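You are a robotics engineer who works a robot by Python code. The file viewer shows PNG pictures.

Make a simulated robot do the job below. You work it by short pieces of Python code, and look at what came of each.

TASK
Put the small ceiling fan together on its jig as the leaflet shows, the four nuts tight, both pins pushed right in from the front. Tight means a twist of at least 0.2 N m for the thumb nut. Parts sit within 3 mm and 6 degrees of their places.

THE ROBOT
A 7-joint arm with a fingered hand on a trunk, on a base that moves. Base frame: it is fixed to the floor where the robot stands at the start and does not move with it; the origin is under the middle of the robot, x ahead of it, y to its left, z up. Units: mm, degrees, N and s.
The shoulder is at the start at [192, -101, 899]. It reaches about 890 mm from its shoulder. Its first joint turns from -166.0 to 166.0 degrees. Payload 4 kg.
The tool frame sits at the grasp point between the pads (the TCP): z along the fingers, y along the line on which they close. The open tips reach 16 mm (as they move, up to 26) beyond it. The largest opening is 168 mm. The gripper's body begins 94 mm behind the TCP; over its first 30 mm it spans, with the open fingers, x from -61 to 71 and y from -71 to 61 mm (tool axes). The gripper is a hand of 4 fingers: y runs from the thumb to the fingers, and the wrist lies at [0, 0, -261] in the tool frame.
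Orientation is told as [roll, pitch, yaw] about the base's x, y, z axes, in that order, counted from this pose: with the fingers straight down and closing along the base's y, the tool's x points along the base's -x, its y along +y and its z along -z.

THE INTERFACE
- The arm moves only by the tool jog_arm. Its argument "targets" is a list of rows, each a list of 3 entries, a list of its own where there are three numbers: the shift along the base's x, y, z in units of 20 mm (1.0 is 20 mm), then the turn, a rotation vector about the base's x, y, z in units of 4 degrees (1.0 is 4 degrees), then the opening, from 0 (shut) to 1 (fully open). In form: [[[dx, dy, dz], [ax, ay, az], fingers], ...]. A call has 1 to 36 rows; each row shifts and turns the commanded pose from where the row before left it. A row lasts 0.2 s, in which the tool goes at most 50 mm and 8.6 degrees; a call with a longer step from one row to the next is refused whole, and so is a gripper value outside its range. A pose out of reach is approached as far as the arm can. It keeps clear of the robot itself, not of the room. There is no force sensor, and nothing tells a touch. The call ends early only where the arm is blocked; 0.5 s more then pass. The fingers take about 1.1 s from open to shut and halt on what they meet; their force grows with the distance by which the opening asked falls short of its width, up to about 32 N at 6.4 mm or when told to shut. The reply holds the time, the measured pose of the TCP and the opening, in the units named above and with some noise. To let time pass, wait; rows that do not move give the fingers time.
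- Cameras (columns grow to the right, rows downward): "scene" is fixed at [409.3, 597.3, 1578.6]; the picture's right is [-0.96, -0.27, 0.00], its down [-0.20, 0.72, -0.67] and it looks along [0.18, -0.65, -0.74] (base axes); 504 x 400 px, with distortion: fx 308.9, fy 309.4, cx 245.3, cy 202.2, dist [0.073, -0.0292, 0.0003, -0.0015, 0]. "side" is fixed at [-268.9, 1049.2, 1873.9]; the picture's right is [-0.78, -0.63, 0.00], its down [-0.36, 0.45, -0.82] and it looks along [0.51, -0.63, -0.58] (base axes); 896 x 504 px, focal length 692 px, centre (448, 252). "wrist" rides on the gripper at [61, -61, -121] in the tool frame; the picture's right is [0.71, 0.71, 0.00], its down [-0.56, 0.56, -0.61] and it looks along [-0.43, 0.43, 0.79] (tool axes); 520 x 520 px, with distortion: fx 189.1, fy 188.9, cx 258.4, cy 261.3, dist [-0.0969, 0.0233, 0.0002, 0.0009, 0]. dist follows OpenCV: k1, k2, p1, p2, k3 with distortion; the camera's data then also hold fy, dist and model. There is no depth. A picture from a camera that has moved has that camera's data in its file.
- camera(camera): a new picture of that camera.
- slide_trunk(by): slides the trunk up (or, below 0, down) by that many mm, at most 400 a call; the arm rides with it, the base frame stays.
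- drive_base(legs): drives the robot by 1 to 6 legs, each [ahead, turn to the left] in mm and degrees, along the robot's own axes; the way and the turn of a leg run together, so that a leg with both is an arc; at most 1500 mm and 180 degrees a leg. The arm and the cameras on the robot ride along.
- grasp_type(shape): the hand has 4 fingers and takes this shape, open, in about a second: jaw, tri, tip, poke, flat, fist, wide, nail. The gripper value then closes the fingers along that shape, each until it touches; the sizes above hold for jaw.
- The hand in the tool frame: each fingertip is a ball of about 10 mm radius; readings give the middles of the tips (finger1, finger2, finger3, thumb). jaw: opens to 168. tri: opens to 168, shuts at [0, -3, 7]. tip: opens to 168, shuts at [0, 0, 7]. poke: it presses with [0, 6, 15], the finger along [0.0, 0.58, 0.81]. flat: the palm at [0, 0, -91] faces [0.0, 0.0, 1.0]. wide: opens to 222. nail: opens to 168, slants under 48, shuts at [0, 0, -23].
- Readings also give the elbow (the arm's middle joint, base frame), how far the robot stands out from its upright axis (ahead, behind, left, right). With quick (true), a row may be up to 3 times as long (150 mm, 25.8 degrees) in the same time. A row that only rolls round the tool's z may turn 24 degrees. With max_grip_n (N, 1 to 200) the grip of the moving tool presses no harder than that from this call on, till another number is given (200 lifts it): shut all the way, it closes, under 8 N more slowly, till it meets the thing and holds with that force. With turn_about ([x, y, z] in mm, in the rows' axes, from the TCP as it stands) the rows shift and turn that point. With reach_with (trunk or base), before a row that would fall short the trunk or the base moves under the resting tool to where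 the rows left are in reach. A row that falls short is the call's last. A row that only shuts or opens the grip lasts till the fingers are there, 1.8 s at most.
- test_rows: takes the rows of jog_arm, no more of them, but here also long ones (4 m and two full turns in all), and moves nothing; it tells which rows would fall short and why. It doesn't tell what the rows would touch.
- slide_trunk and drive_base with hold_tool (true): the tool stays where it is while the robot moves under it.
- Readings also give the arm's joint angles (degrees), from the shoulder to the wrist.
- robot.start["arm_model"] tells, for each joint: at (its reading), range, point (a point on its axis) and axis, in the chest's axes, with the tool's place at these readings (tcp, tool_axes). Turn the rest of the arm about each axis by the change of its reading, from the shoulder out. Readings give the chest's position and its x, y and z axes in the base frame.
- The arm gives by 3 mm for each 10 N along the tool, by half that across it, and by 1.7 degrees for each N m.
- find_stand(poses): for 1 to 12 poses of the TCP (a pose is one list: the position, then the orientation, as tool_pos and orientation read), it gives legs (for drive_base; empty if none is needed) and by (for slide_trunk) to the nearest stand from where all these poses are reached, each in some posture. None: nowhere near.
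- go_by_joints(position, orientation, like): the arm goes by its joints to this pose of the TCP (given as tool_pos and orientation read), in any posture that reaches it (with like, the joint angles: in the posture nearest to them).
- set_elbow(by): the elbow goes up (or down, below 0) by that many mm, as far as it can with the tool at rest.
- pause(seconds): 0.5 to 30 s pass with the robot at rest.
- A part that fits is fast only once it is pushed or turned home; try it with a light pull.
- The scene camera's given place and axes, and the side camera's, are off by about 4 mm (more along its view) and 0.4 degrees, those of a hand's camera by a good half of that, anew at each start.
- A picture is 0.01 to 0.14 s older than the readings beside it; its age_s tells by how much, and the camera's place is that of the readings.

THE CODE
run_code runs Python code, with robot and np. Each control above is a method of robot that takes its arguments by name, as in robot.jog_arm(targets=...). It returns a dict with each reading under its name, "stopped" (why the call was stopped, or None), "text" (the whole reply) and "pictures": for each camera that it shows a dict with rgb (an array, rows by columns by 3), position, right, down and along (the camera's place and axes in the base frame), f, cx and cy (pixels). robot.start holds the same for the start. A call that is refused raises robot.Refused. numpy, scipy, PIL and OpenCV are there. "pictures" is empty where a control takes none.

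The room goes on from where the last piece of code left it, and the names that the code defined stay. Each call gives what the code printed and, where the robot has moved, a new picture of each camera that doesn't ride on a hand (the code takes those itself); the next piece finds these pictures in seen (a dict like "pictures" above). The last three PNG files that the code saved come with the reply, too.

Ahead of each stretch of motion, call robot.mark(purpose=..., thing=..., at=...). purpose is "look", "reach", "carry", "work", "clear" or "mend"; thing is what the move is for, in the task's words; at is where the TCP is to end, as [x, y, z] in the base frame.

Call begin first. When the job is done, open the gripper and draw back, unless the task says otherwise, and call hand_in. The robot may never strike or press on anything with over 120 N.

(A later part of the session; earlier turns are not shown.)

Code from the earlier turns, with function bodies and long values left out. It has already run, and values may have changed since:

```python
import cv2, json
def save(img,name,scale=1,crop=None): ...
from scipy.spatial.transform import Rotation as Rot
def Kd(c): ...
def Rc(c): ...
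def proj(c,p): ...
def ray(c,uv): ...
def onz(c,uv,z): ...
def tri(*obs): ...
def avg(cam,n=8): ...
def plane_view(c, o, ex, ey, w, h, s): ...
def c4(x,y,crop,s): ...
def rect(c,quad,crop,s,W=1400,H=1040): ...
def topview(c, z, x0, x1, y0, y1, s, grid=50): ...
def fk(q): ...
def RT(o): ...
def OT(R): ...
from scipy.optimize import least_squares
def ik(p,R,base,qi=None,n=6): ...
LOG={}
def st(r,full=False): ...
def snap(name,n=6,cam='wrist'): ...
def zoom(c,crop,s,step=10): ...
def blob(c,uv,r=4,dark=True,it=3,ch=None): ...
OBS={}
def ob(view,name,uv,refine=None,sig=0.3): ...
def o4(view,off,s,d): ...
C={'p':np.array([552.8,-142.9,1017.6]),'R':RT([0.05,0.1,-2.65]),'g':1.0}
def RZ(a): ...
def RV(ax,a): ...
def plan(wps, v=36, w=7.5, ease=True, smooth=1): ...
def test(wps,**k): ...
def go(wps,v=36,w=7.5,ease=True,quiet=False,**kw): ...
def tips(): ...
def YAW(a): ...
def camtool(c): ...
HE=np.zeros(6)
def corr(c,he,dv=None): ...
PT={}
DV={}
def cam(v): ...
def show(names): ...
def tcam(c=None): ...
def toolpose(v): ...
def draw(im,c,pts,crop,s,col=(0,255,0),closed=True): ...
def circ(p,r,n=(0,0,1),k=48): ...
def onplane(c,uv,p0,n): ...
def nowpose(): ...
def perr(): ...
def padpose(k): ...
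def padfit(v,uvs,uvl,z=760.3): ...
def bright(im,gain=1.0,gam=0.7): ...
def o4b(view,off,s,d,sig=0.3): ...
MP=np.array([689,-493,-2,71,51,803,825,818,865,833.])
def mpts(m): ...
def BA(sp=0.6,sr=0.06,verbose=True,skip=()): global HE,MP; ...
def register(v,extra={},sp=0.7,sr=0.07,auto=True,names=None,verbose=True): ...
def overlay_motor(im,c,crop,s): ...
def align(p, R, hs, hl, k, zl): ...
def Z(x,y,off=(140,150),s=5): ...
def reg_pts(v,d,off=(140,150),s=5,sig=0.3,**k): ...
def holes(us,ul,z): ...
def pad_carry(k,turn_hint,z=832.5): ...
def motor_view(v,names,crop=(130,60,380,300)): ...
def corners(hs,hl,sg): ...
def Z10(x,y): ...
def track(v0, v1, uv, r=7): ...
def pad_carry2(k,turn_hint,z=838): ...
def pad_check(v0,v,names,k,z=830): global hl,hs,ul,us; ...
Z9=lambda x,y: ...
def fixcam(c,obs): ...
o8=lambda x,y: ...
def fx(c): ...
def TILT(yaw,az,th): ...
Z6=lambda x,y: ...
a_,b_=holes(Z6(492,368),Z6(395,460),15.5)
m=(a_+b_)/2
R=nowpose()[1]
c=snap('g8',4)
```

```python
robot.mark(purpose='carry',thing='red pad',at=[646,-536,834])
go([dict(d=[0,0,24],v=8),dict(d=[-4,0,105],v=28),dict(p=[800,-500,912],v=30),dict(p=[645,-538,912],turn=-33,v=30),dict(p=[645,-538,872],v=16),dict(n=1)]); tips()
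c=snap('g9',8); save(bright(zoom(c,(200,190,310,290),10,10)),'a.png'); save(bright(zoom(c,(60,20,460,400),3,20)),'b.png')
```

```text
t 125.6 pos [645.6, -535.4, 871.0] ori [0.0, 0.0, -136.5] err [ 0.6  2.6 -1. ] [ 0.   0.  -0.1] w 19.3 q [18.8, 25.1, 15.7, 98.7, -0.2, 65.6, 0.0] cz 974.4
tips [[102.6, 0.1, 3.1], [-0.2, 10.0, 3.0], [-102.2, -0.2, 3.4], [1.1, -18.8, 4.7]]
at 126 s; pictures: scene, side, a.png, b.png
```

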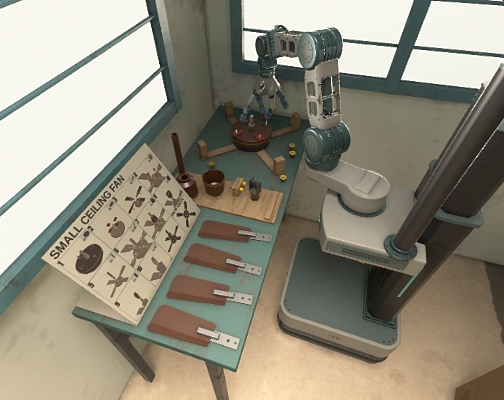

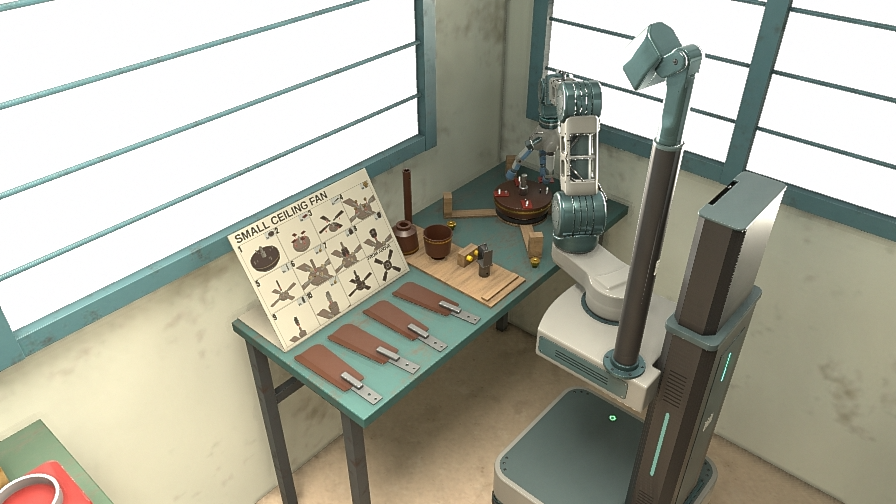

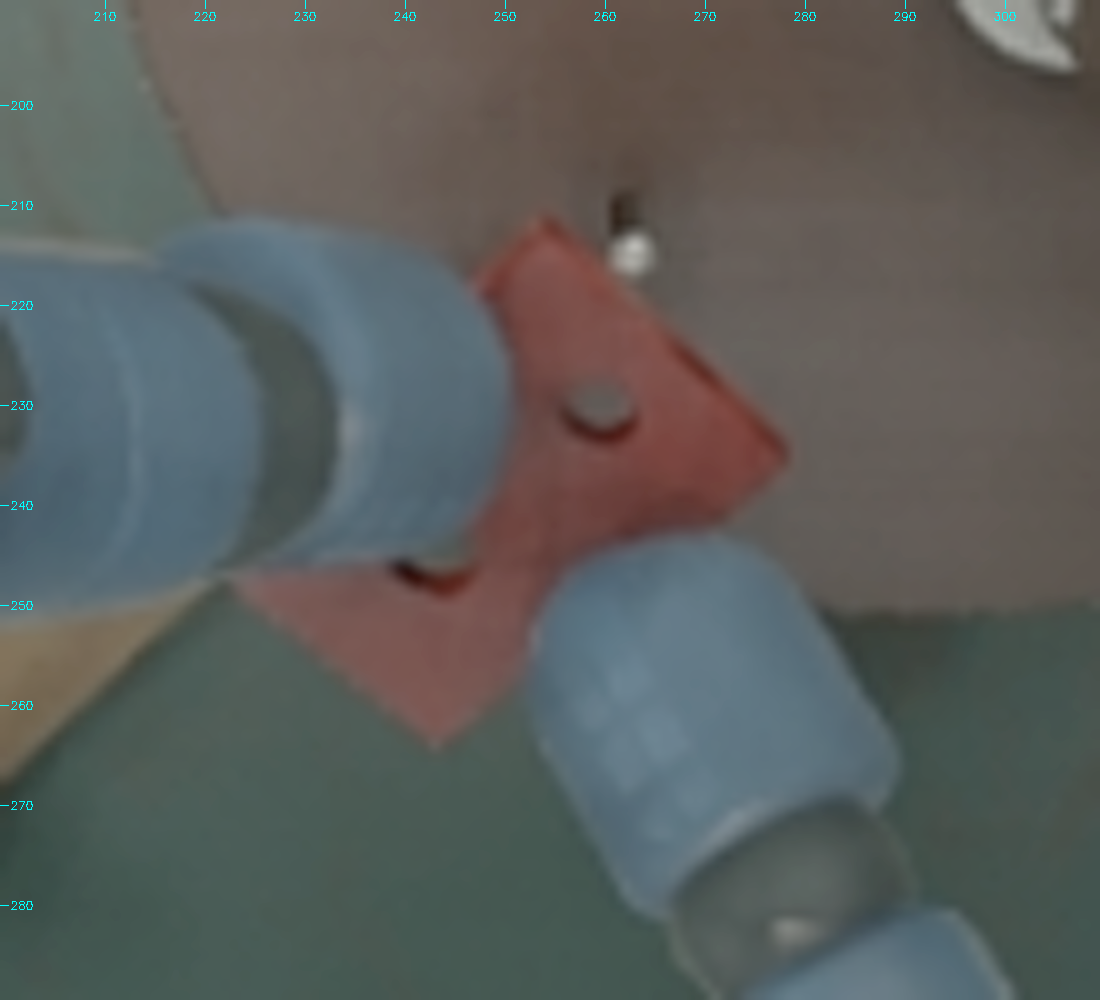

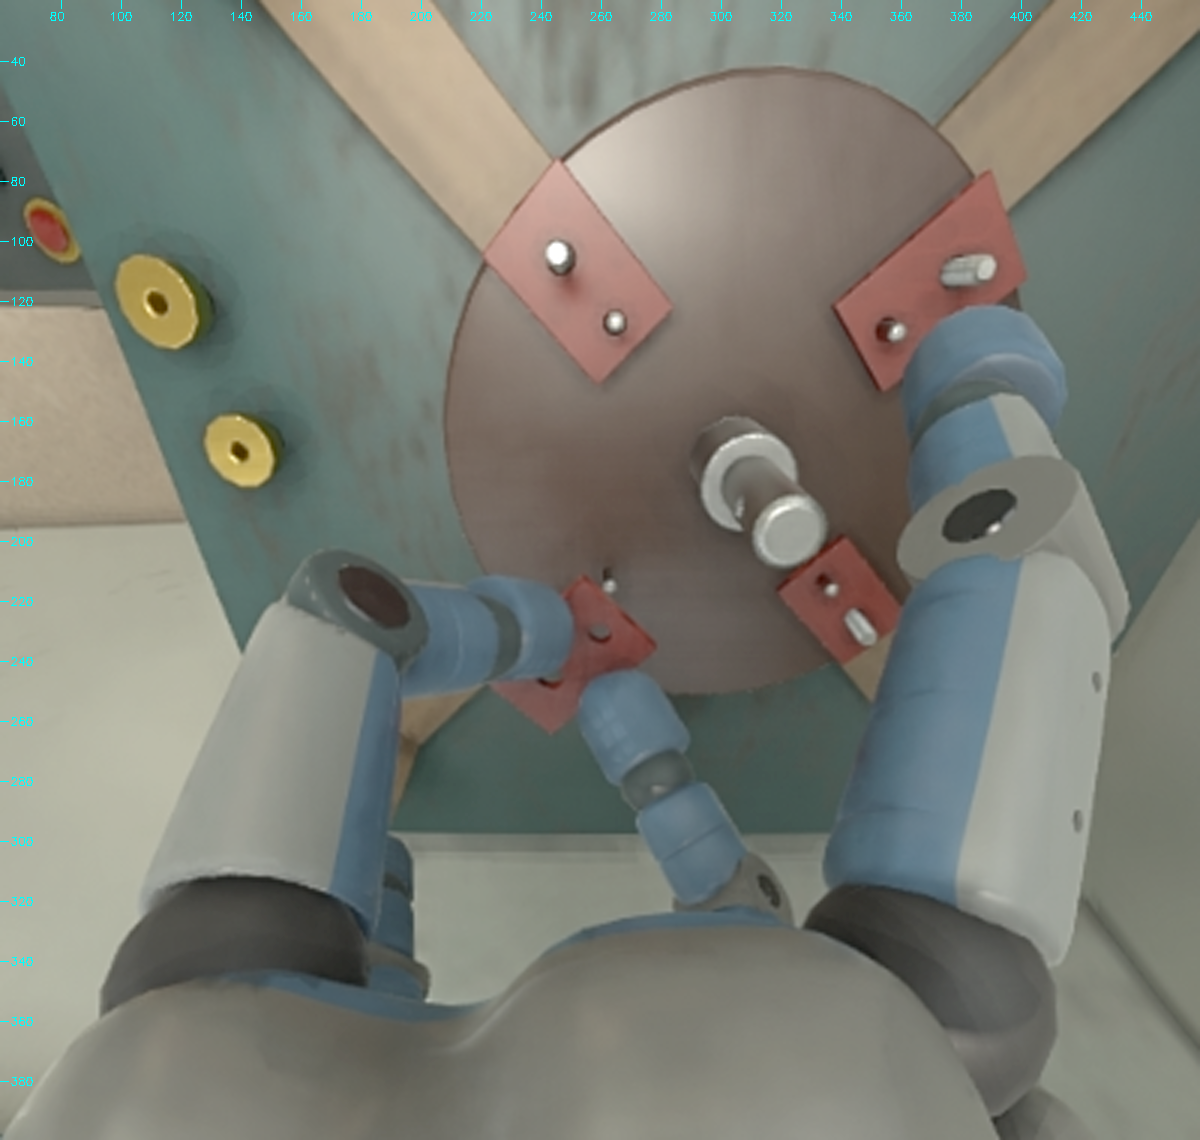

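```python
c=LOG['g9']; register('g9',names=['gNR','gNL','sNL','gFL'],verbose=False)
for n in ['gNR','gNL','sNL','gFL','gFR']:
    cc=cam('g9'); r=(2.0 if n[0]=='g' else 3.2)*189/np.linalg.norm(PT[n]-cc['position'])+1.3
    OBS[n]['g9']=(blob(c,proj(cc,PT[n])[0],r,dark=False),0.3)
o4b('g9',(60,20),3,{'sFL':(986,268),'spin':(791,533),'nutB':(157,303),'nutA':(240,451)},0.4)
for k in ['xs','xl','ys','yl']: OBS.pop(k,None)
BA(verbose=False); print(np.round(HE,2).tolist(),np.round(MP,2).tolist(),DV['g9'])
t=tcam()
model=np.array([[-21,-14,0],[-21,14,0],[21,14,0],[-13,0,0],[7,0,0.]])
uv=np.array([Z10(543,232),Z10(792,462),Z10(438,750),Z10(598,410),Z10(432,562)])
def padT(x): 
    Rr=Rot.from_rotvec(np.radians(x[3:])).as_matrix(); return lambda m: (np.array(m)*[-1,1,1])@Rr.T+x[:3]
for sz,stl in [(0.7,2),(5,10)]:
    s=least_squares(lambda x: np.r_[((proj(t,padT(x)(model))-uv)/np.array([.4,.3,.3,.25,.5])[:,None]).ravel(),(x[2]-14.5)/sz,x[3:5]/stl],np.array([-3,-4,14.5,0,0,0]))
    print(s.x,np.round(s.fun,1))
    if sz<1: xp=s.x
hs,hl=padT(xp)([-13,0,0]),padT(xp)([7,0,0]); print(hs,hl)
p,R=toolpose('g9'); print(p,align(p,R,hs,hl,'NR',832))
```

```text
[2.01, 1.56, 1.16, 0.25, -0.1, -0.02] [690.82, -493.45, -1.83, 72.22, 52.19, 808.89, 826.44, 818.95, 872.53, 830.56] [ 0.1  0.7 -1.9  0.   0.  -0. ]
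[-4.2 -4.5 14.  -1.6 -1.3  0.3] [ 0.5 -0.8 -1.3 -0.4  0.6 -0.6  0.4  1.1 -0.3 -0.  -0.7 -0.8 -0.7]
[-3.6 -5.1 12.6 -1.3 -0.8  0.2] [ 0.2 -1.1 -0.5 -0.3  0.4 -0.3  0.3  1.1 -0.6  0.1 -0.4 -0.1 -0.1]
[ 8.8 -4.4 14.3] [-11.2  -4.6  13.8]
[ 645.8 -535.1  871. ] (array([  3.5,  -3.4, -25.1]), np.float64(0.0338522754935866))
at 126 s; pictures: none, as the robot has not moved
```

```python
d,da=align(p,R,hs,hl,'NR',832)
go([dict(d=d*[1,1,0.6],v=10),dict(d=d*[0,0,0.4],v=5),dict(n=1)],ease=False); tips()
c=snap('g10',8); p,R=register('g10',names=['gNL','sNL','gFR']); print(p,align(p,R,hs,hl,'NR',830))
crop=(180,80,380,290); im=bright(zoom(c,crop,5,10)); overlay_motor(im,cam('g10'),crop,5)
t=tcam(); draw(im,t,circ(hs,3),crop,5,(255,255,0)); draw(im,t,circ(hl,3.75),crop,5,(255,255,0))
save(im,'b.png'); save(bright(zoom(c,(200,190,310,290),10,10)),'a.png')
```

```text
t 126.7 pos [649.2, -538.1, 845.1] ori [0.0, 0.0, -136.5] err [ 0.7  3.3 -1.8] [ 0.   0.  -0.1] w 19.3 q [18.9, 25.2, 18.5, 100.0, -0.2, 61.5, -0.2] cz 974.4
tips [[102.6, 0.1, 3.1], [-0.2, 10.0, 3.0], [-102.2, -0.2, 3.4], [1.1, -18.8, 4.7]]
reg [1.88, -0.38, 0.04, -0.01, -0.02, 0.01] {'gNL': [-0.1, 0.0], 'sNL': [0.1, 0.0], 'gFR': [0.1, 0.0]}
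[ 648.4 -539.8  845.6] (array([ 1. ,  1.3, -1.7]), np.float64(0.02817370279447573))
at 127 s; pictures: scene, side, b.png, a.png
```

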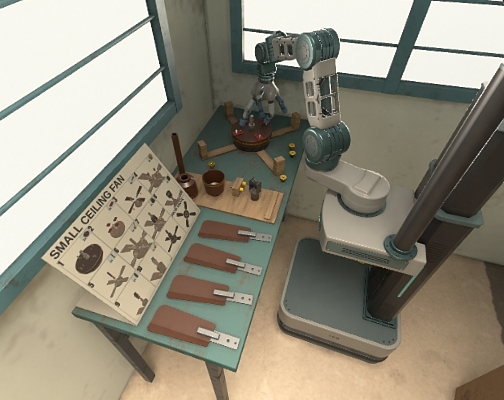

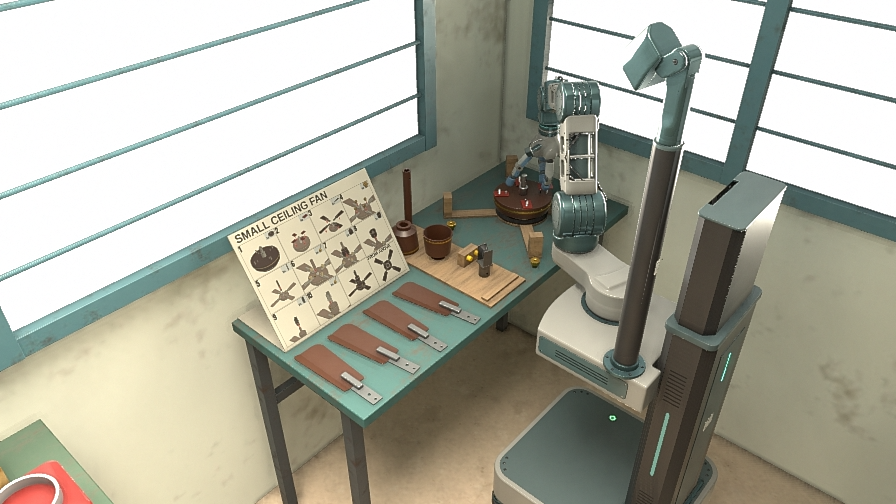

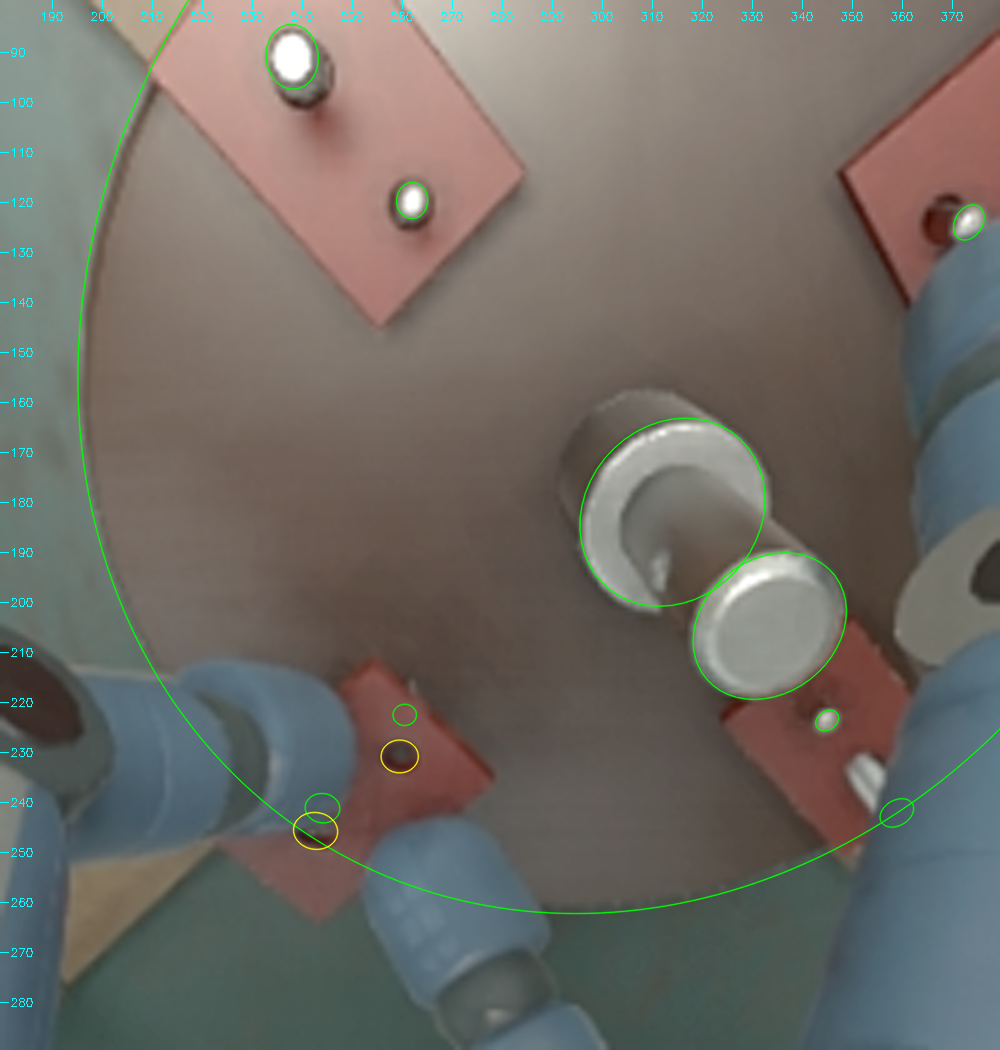

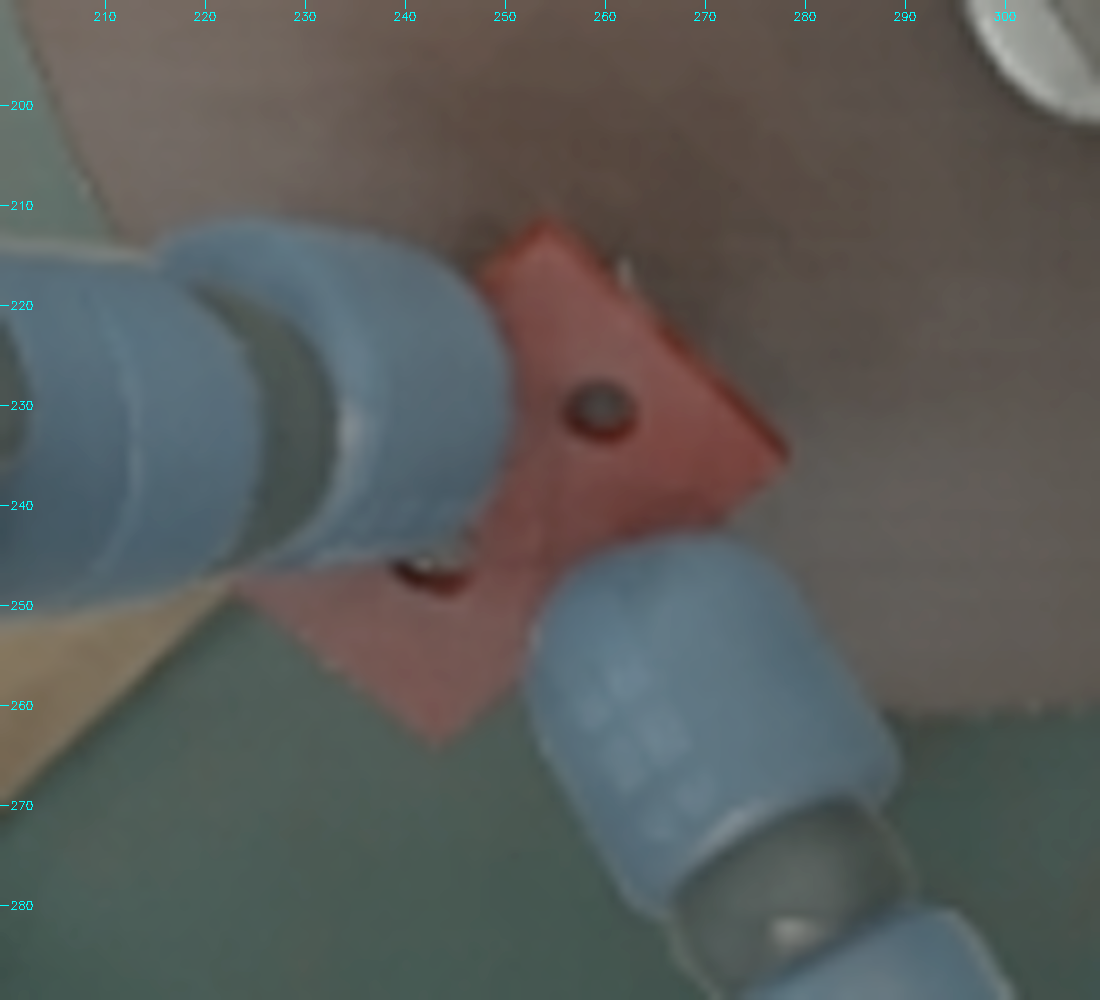

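```python
go([dict(d=[0.9,1.1,-0.8],n=1),dict(n=1)],ease=False)
c=snap('g11',6); p,R=register('g11',names=['gNL','sNL','gFR']); d,da=align(p,R,hs,hl,'NR',830); print(p,d,da)
k=0.7 if np.hypot(*d[:2])>0.5 else 0
go([dict(d=[d[0]*k,d[1]*k,d[2]],n=1),dict(d=[0,0,-6],v=2.5)],ease=False); tips()
c=snap('g12',6); p,R=register('g12',names=['gNL','sNL','gFR']); d,da=align(p,R,hs,hl,'NR',819); print(p,d,da)
save(bright(zoom(c,(200,190,310,290),10,10)),'a.png')
```

```text
t 127.3 pos [649.8, -537.9, 844.9] ori [0.1, 0.0, -136.5] err [ 0.4  2.4 -1.2] [-0.1 -0.1 -0.1] w 19.3 q [18.8, 25.2, 18.5, 100.2, -0.2, 61.2, 0.0] cz 974.4
reg [0.99, -0.77, 0.53, -0.02, -0.02, 0.03] {'gNL': [-0.1, 0.0], 'sNL': [-0.0, 0.1], 'gFR': [0.4, -0.0]}
[ 649.2 -538.5  844.8] [ 0.2  0.  -0.9] 0.027083728931245332
t 128.5 pos [649.6, -539.2, 838.0] ori [0.0, 0.0, -136.5] err [ 0.2  1.1 -1.2] [ 0.   0.  -0.1] w 19.2 q [18.8, 25.2, 19.3, 100.6, -0.2, 60.1, -0.1] cz 974.4
tips [[102.6, 0.1, 3.1], [-0.2, 10.0, 3.0], [-102.2, -0.2, 3.4], [1.1, -18.8, 4.7]]
reg [1.63, 0.07, -0.9, 0.01, -0.01, -0.01] {'gNL': [0.1, -0.0], 'sNL': [0.1, 0.0], 'gFR': [-0.1, -0.1]}
[ 649.4 -539.2  837.9] [-0.   0.8 -5. ] -0.04443307535646568
at 129 s; pictures: scene, side, a.png
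```

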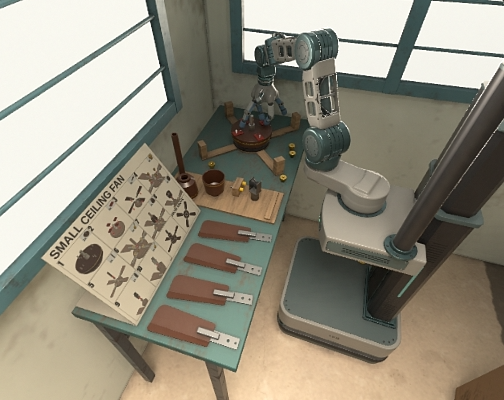

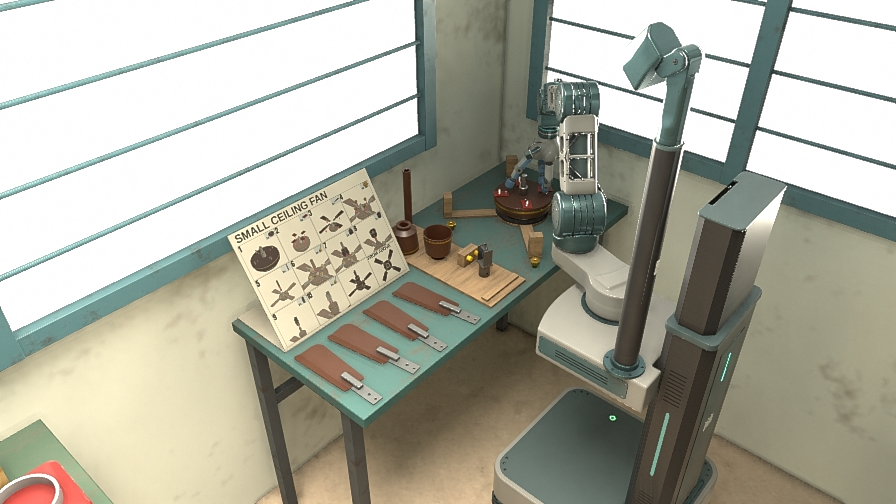

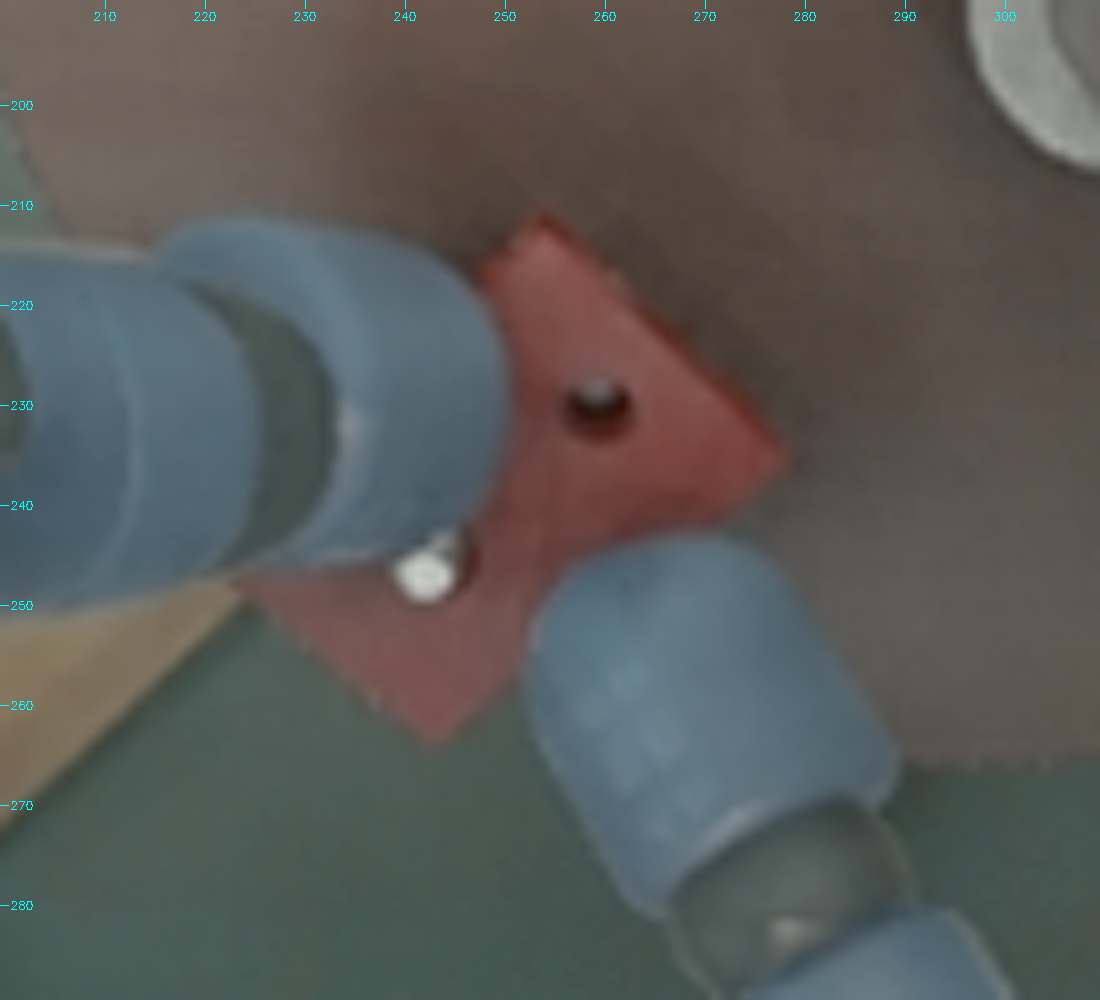

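```python
go([dict(d=[0,0.2,-5],v=2.5)],ease=False); tips()
robot.mark(purpose='clear',thing='red pad',at=[649,-539,915])
go([dict(g=38,n=1),dict(n=1)],ease=False); tips()
c=snap('g13',6); save(bright(zoom(c,(200,190,310,290),10,10)),'a.png')
DV['a1']=DV['a1']
save(np.hstack([topview(cam('a1'),744,470,740,-60,50,4,10),topview(cam('d2'),744,470,740,-60,50,4,10),topview(cam('w0'),744,470,740,-60,50,4,10)]),'b.png')
```

```text
t 129.4 pos [650.1, -538.9, 833.0] ori [0.0, 0.0, -136.5] err [ 0.7  1.2 -1.2] [ 0.   0.  -0.1] w 19.3 q [18.7, 25.2, 19.7, 101.0, -0.1, 59.3, 0.0] cz 974.4
tips [[102.6, 0.1, 3.1], [-0.3, 9.6, 2.7], [-102.2, -0.2, 3.4], [1.1, -18.8, 4.7]]
t 130.6 pos [650.1, -538.8, 832.8] ori [0.0, 0.0, -136.5] err [ 0.7  1.3 -1.4] [ 0.   0.  -0.1] w 37.1 q [18.7, 25.3, 19.7, 101.0, -0.2, 59.3, 0.0] cz 974.4
tips [[124.2, 1.0, -12.8], [0.3, 28.1, 6.7], [-124.1, -0.3, -12.2], [-0.2, -27.5, 7.7]]
at 131 s; pictures: scene, side, a.png, b.png
```

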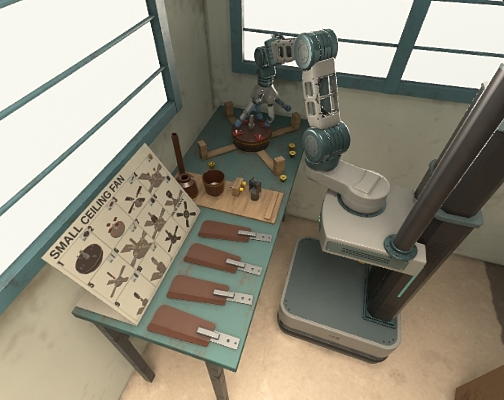

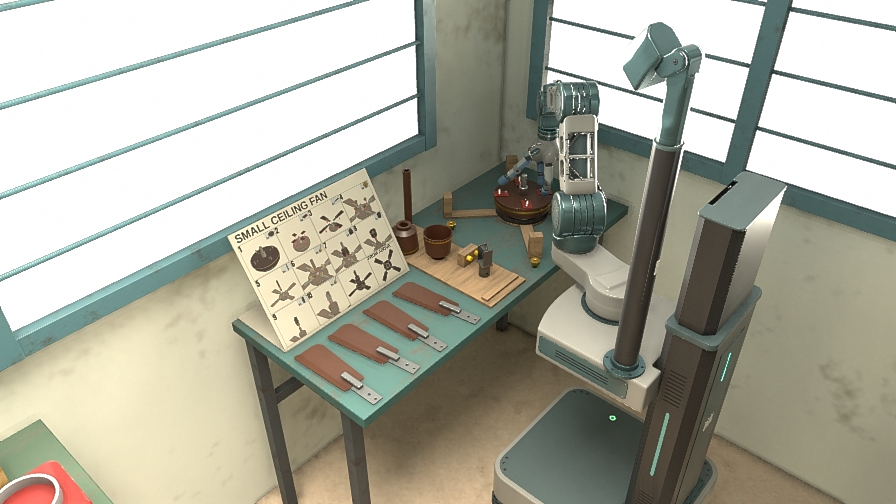

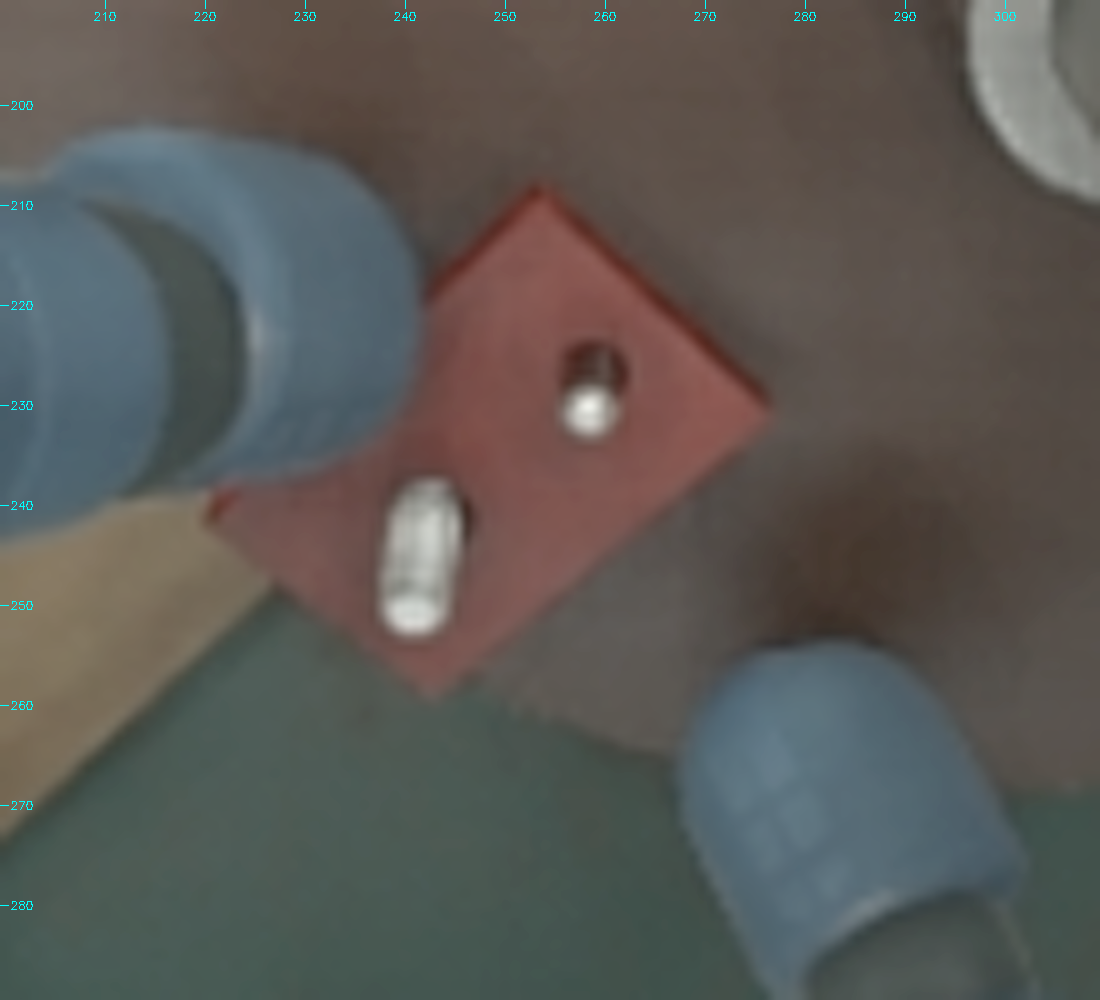

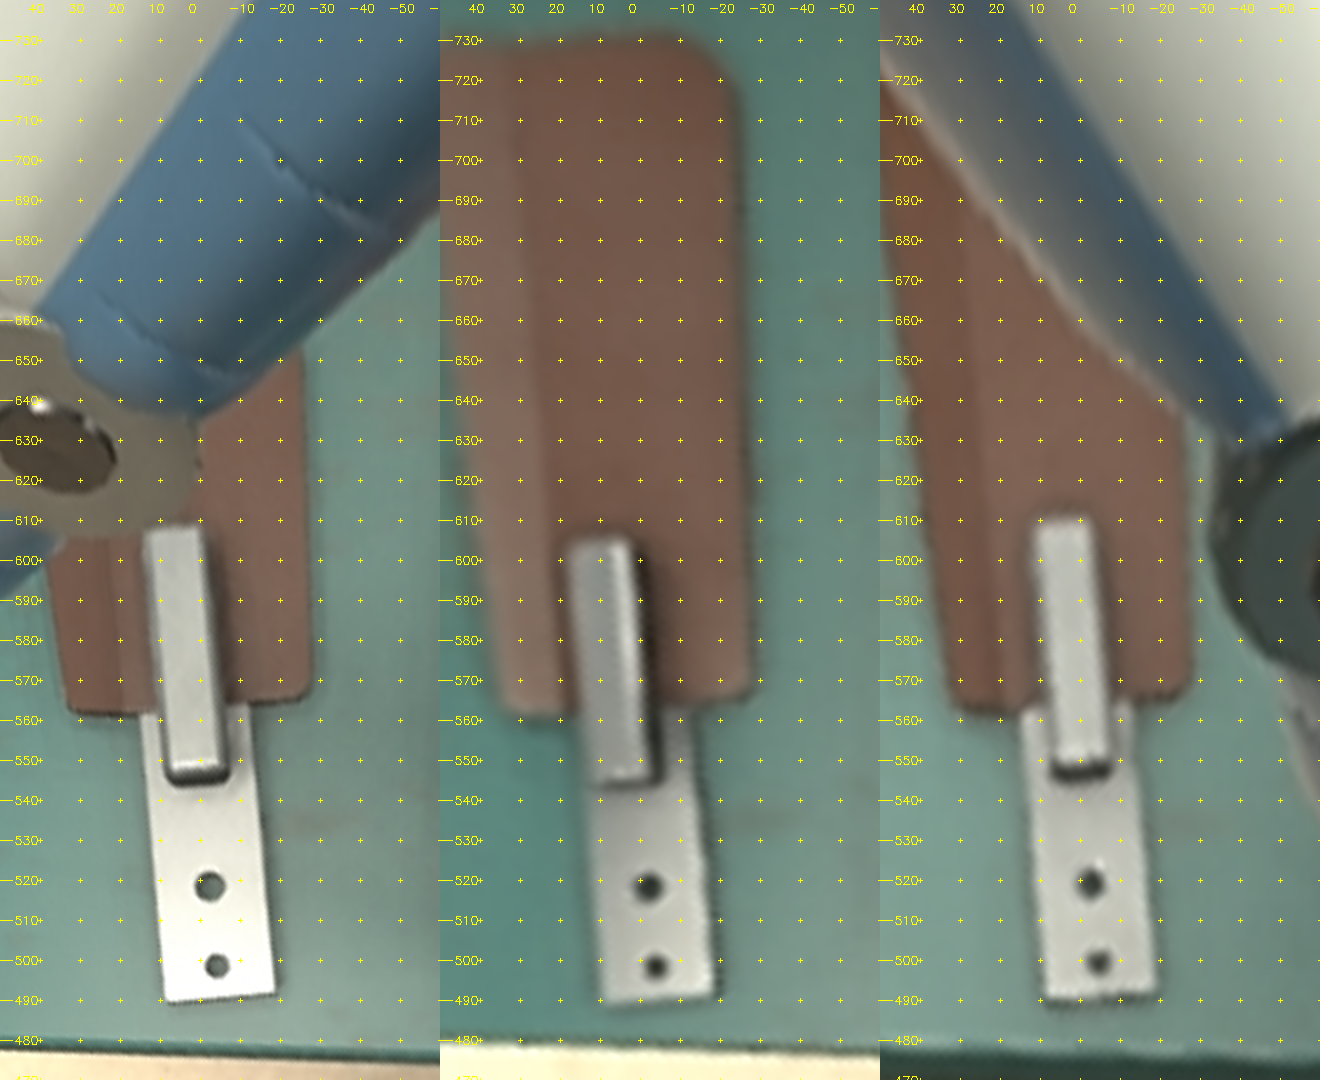

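```python
o4b('a1',(180,100),6,{'rbNL':(982,335),'rbNR':(927,392),'rbFR':(1112,590),'rbFL':(1167,538)},0.5)
o4b('d2',(0,40),4,{'rbFR':(1153,771),'rbFL':(1170,787),'rbNR':(1222,696),'rbNL':(1238,711)},0.5)
o4b('w0',(0,30),4,{'rbFR':(668,777),'rbFL':(689,791),'rbNR':(714,704),'rbNL':(735,715)},0.5)
for n in ['rbNL','rbNR','rbFL','rbFR']: print(n,*tri(*[(cam(v),uv) for v,(uv,s) in OBS[n].items()]))
print(PT['b1s'],PT['b1l'])
c=cam('w0'); BL={}
for k,(s_,l_,f_) in {1:((767,636),(749,666),(678,784)),2:((947,793),(925,813),(836,900)),3:((1057,889),(1036,909),(957,992)),4:((1171,989),(1149,1005),(1063,1068))}.items():
    l=onz(c,blob(c,Z(*l_,(0,30),4),2.5),744); s1=onz(c,blob(c,Z(*s_,(0,30),4),2.2),744); f=onz(c,Z(*f_,(0,30),4),755.5)
    ang=np.degrees(np.arctan2(*(f-s1)[[1,0]])); BL[k]=(l,ang); print(k,s1,l,f,round(ang,1))
save(np.hstack([bright(zoom(LOG['a8'],(290,100,400,260),6,10)),bright(zoom(LOG['a1'],(280,100,390,260),6,10))]),'a.png')
```

```text
rbNL [544.5   6.6 751.9] [1.1, 0.4, 0.8]
rbNR [545.7  -5.9 751.9] [0.8, 1.2, 1.0]
rbFL [600.2  12.2 756.2] [0.9, 1.3, 0.5]
rbFR [601.1  -1.5 755.5] [0.4, 0.2, 0.3]
[498.2  -4.5 745.2] [518.1  -2.5 745.5]
1 [499.1  -4.8 744. ] [519.1  -2.7 744. ] [600.7   5.1 755.5] 5.5
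2 [502.2 122.6 744. ] [521.8 121.9 744. ] [603.1 119.1 755.5] -2.0
3 [504.7 217.5 744. ] [525.5 218.9 744. ] [608.3 225.2 755.5] 4.2
4 [504.7 337.3 744. ] [528.6 338.1 744. ] [610.8 333.7 755.5] -1.9
at 131 s; pictures: a.png
```

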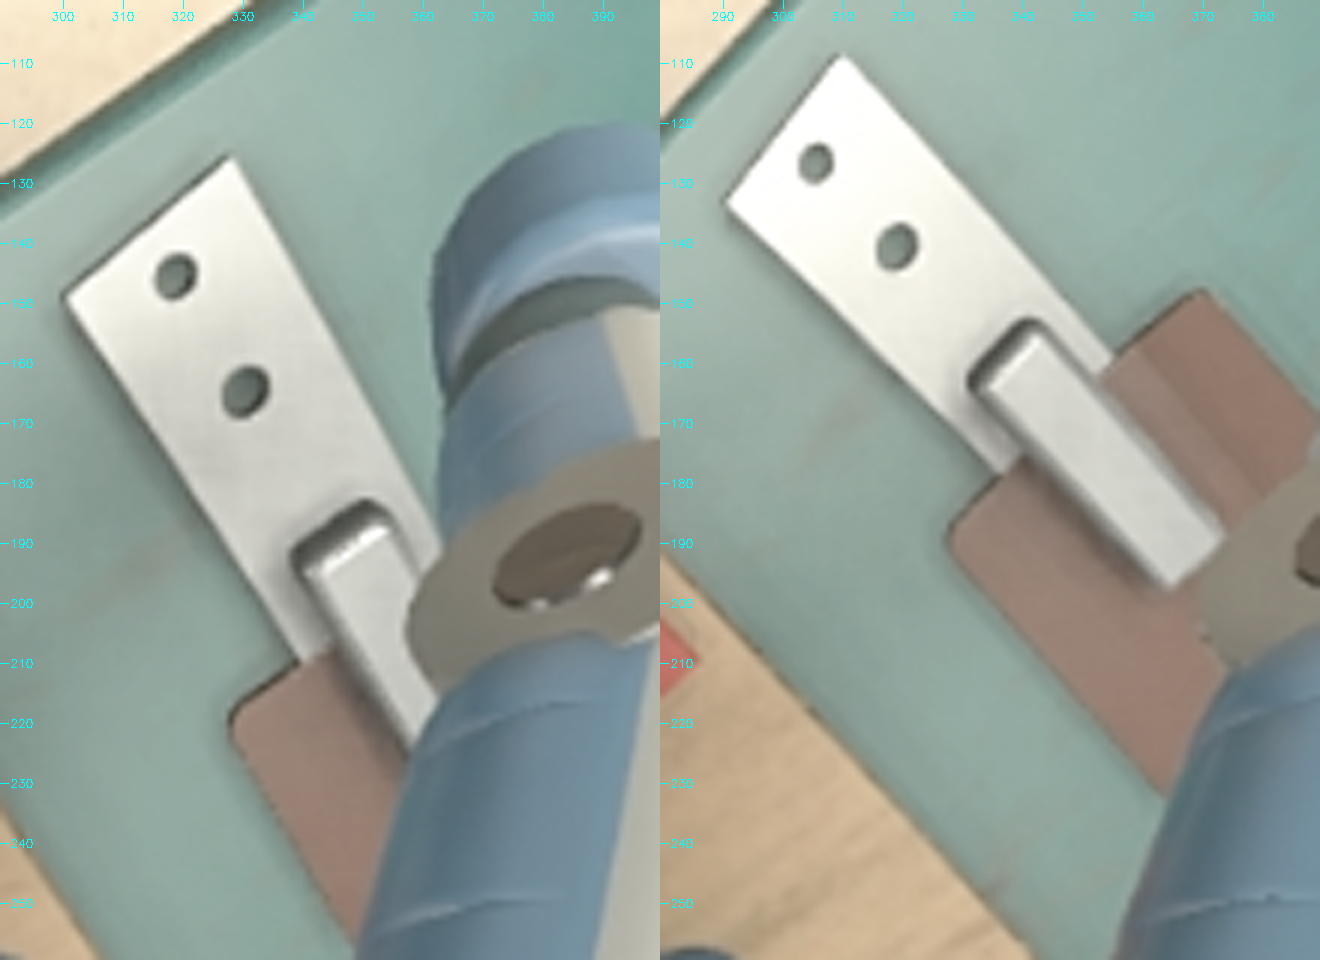

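```python
go([dict(d=[0,0,20],v=15),dict(d=[0,0,62])],quiet=True)
def bl_pt(k,u): l,a=BL[k]; return l+RZ(a)@[u,0,0]
BL[1]=(np.array([518.2,-2.5,745]),5.3)
UG=63
g=bl_pt(1,UG)
robot.mark(purpose='reach',thing='blade',at=[float(g[0]),float(g[1]),764])
st(robot.grasp_type(shape='jaw')); C['g']=1.0
y0=OT(C['R'])[2]
wp=[dict(p=[600,-200,915],g=46,turn=(BL[1][1]-45-y0)*.7),dict(p=[g[0]+1,g[1]-1.5,860],turn=(BL[1][1]-45-y0)*.3),dict(p=[g[0]+1,g[1]-1.5,790],v=24),dict(n=1)]
go(wp); tips()
c=snap('h1',8); save(zoom(c,(130,60,390,340),4,10),'a.png')
```

```text
t 132.9 pos [646.4, -537.4, 913.8] ori [0.0, 0.0, -136.5] w 167.8 q [19.9, 23.8, 14.0, 92.3, -0.3, 73.7, 0.3] stopped None
t 137.3 pos [582.4, 5.9, 787.0] ori [0.0, 0.1, -39.9] err [ 0.5  4.1 -3. ] [ 0.1  0.1 -0.2] w 46.1 q [-31.6, -1.4, -2.6, 141.2, -0.1, 41.5, -19.6] cz 974.2
tips [[32.1, -0.4, 7.0], [-0.3, 31.6, 6.9], [-31.6, 0.3, 7.0], [0.0, -32.3, 6.6]]
at 137 s; pictures: scene, side, a.png
```

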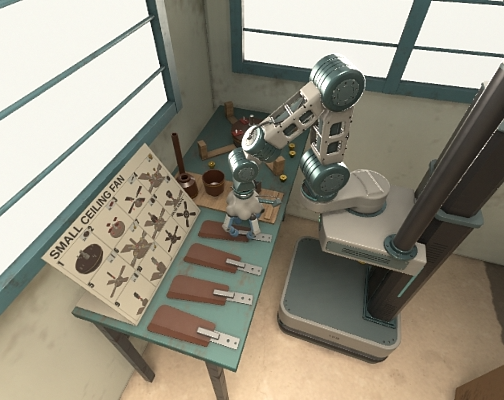

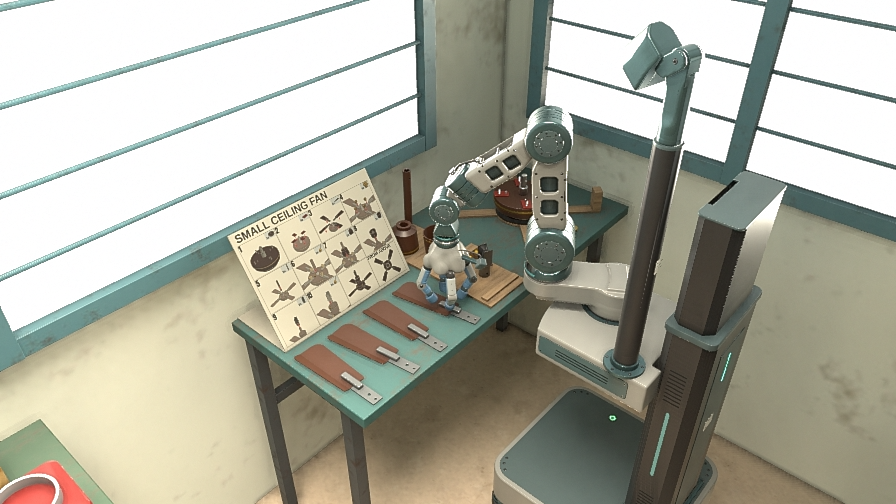

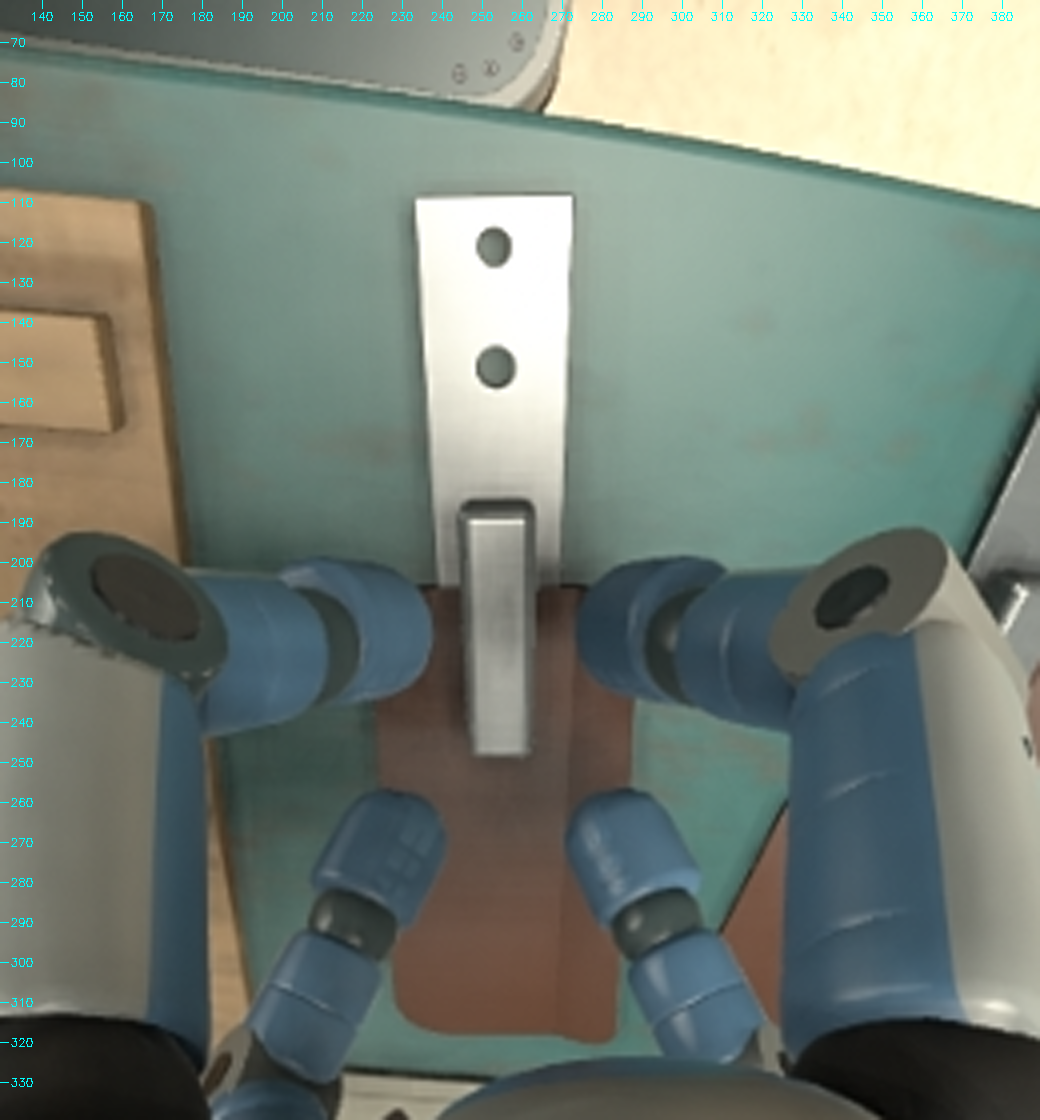

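```python
Z4=lambda x,y: Z(x,y,(130,60),4)
def hole_fit(c,uv,rad,dark=True,n=32):
    # centre of a round hole by its rim (largest radial gradient), fitted as an ellipse
    g=cv2.GaussianBlur(c['rgb'].astype(np.float32).mean(2),(0,0),0.5); uv=np.array(uv,float)
    for it in range(3):
        pts=[]
        for a in np.linspace(0,2*np.pi,n,endpoint=False):
            rr=np.arange(rad*.55,rad*1.5,0.1); xy=uv+rr[:,None]*[np.cos(a),np.sin(a)]
            pr=cv2.remap(g,xy[:,0].astype(np.float32)[None],xy[:,1].astype(np.float32)[None],cv2.INTER_CUBIC)[0]
            gr=np.gradient(pr)*(1 if dark else -1); gr=np.clip(gr-0.5*gr.max(),0,None); r_=(gr*rr).sum()/max(gr.sum(),1e-6)
            pts.append(uv+r_*np.array([np.cos(a),np.sin(a)]))
        e=cv2.fitEllipse(np.array(pts,np.float32)); uv=np.array(e[0])
    return uv,np.array(e[1])
c=LOG['h1']; (us,es),(ul,el)=hole_fit(c,Z4(494,247),4.7),hole_fit(c,Z4(496,367),5.2); print(us,es,ul,el)
OBS['b1s']['h1']=(us,.2); OBS['b1l']['h1']=(ul,.2)
o4b('h1',(130,60),4,{'rbNR':(469,520),'rbNL':(525,520),'rbFR':(472,756),'rbFL':(530,756)},0.5)
p,R=register('h1',extra={'s':(PT['b1s'],us,.2),'l':(PT['b1l'],ul,.2)},auto=False)
for n in ['rbNL','rbNR','rbFL','rbFR','b1s','b1l']: print(n,*tri(*[(cam(v),uv) for v,(uv,s) in OBS[n].items()]))
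def blade_in(v,us,ul,z=745):
    c=cam(v); s_,l=onz(c,us,z),onz(c,ul,z); return l,np.degrees(np.arctan2(*(l-s_)[[1,0]])),np.linalg.norm(l-s_)
l,a_,dd=blade_in('h1',us,ul); f=onz(cam('h1'),Z4(501,756),755.5); a2=np.degrees(np.arctan2(*(f-l)[[1,0]])); print(l,a_,dd,f,a2,p)
print('blade root edge',onz(cam('h1'),Z4(430,590),745),'tip',onz(cam('h1'),Z4(500,1034),745))
g=l+RZ(a2)@[UG,0,0]
go([dict(d=[(g-p)[0],(g-p)[1],-12],turn=a2-45-OT(R)[2],v=10),dict(d=[0,0,767-p[2]+12],v=6),dict(d=[0,0,-4.5],v=2.2),dict(n=1)],ease=False); tips(); print(nowpose()[0],C['p'])
c=snap('h2',6); save(zoom(c,(150,80,370,340),4,10),'a.png')
```

```text
[253.  121.3] [ 8.9 10.1] [253.5 151.4] [10.1 10.7]
reg [-0.39, -0.06, 0.21, -0.0, 0.01, 0.0] {'s': [-0.1, -0.1], 'l': [0.1, 0.1]}
rbNL [544.5   6.2 752.3] [0.8, 0.5, 1.1, 0.8]
rbNR [545.8  -5.8 751.8] [0.7, 1.3, 0.9, 0.2]
rbFL [600.2  12.1 756.2] [0.9, 1.3, 0.4, 0.1]
rbFR [601.   -1.6 756. ] [0.3, 0.2, 0.5, 0.5]
b1s [498.2  -4.6 745.2] [0.4, 0.4, 0.1, 0.2, 0.2]
b1l [518.   -2.6 745.5] [0.1, 0.2, 0.1, 0.1, 0.1, 0.1, 0.1, 0.1]
[518.   -2.6 745. ] 5.267110592950849 19.883883661647598 [601.2   5.1 755.5] 5.304267635913377 [581.3   4.5 787.3]
blade root edge [564.6 -13.9 745. ] tip [729.2  14.4 745. ]
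t 138.6 pos [581.1, 4.5, 765.5] ori [0.0, 0.1, -39.5] err [-0.3  3.9  0.3] [ 0.1  0.1 -0.1] w 46.1 q [-31.4, -1.6, 1.3, 142.7, -0.1, 36.0, -20.1] cz 974.3
tips [[32.1, -0.4, 7.0], [-0.3, 31.6, 6.9], [-31.6, 0.3, 7.0], [0.0, -32.3, 6.6]]
[580.8   3.8 765.1] [581.4   0.6 765.2]
at 139 s; pictures: scene, side, a.png
```

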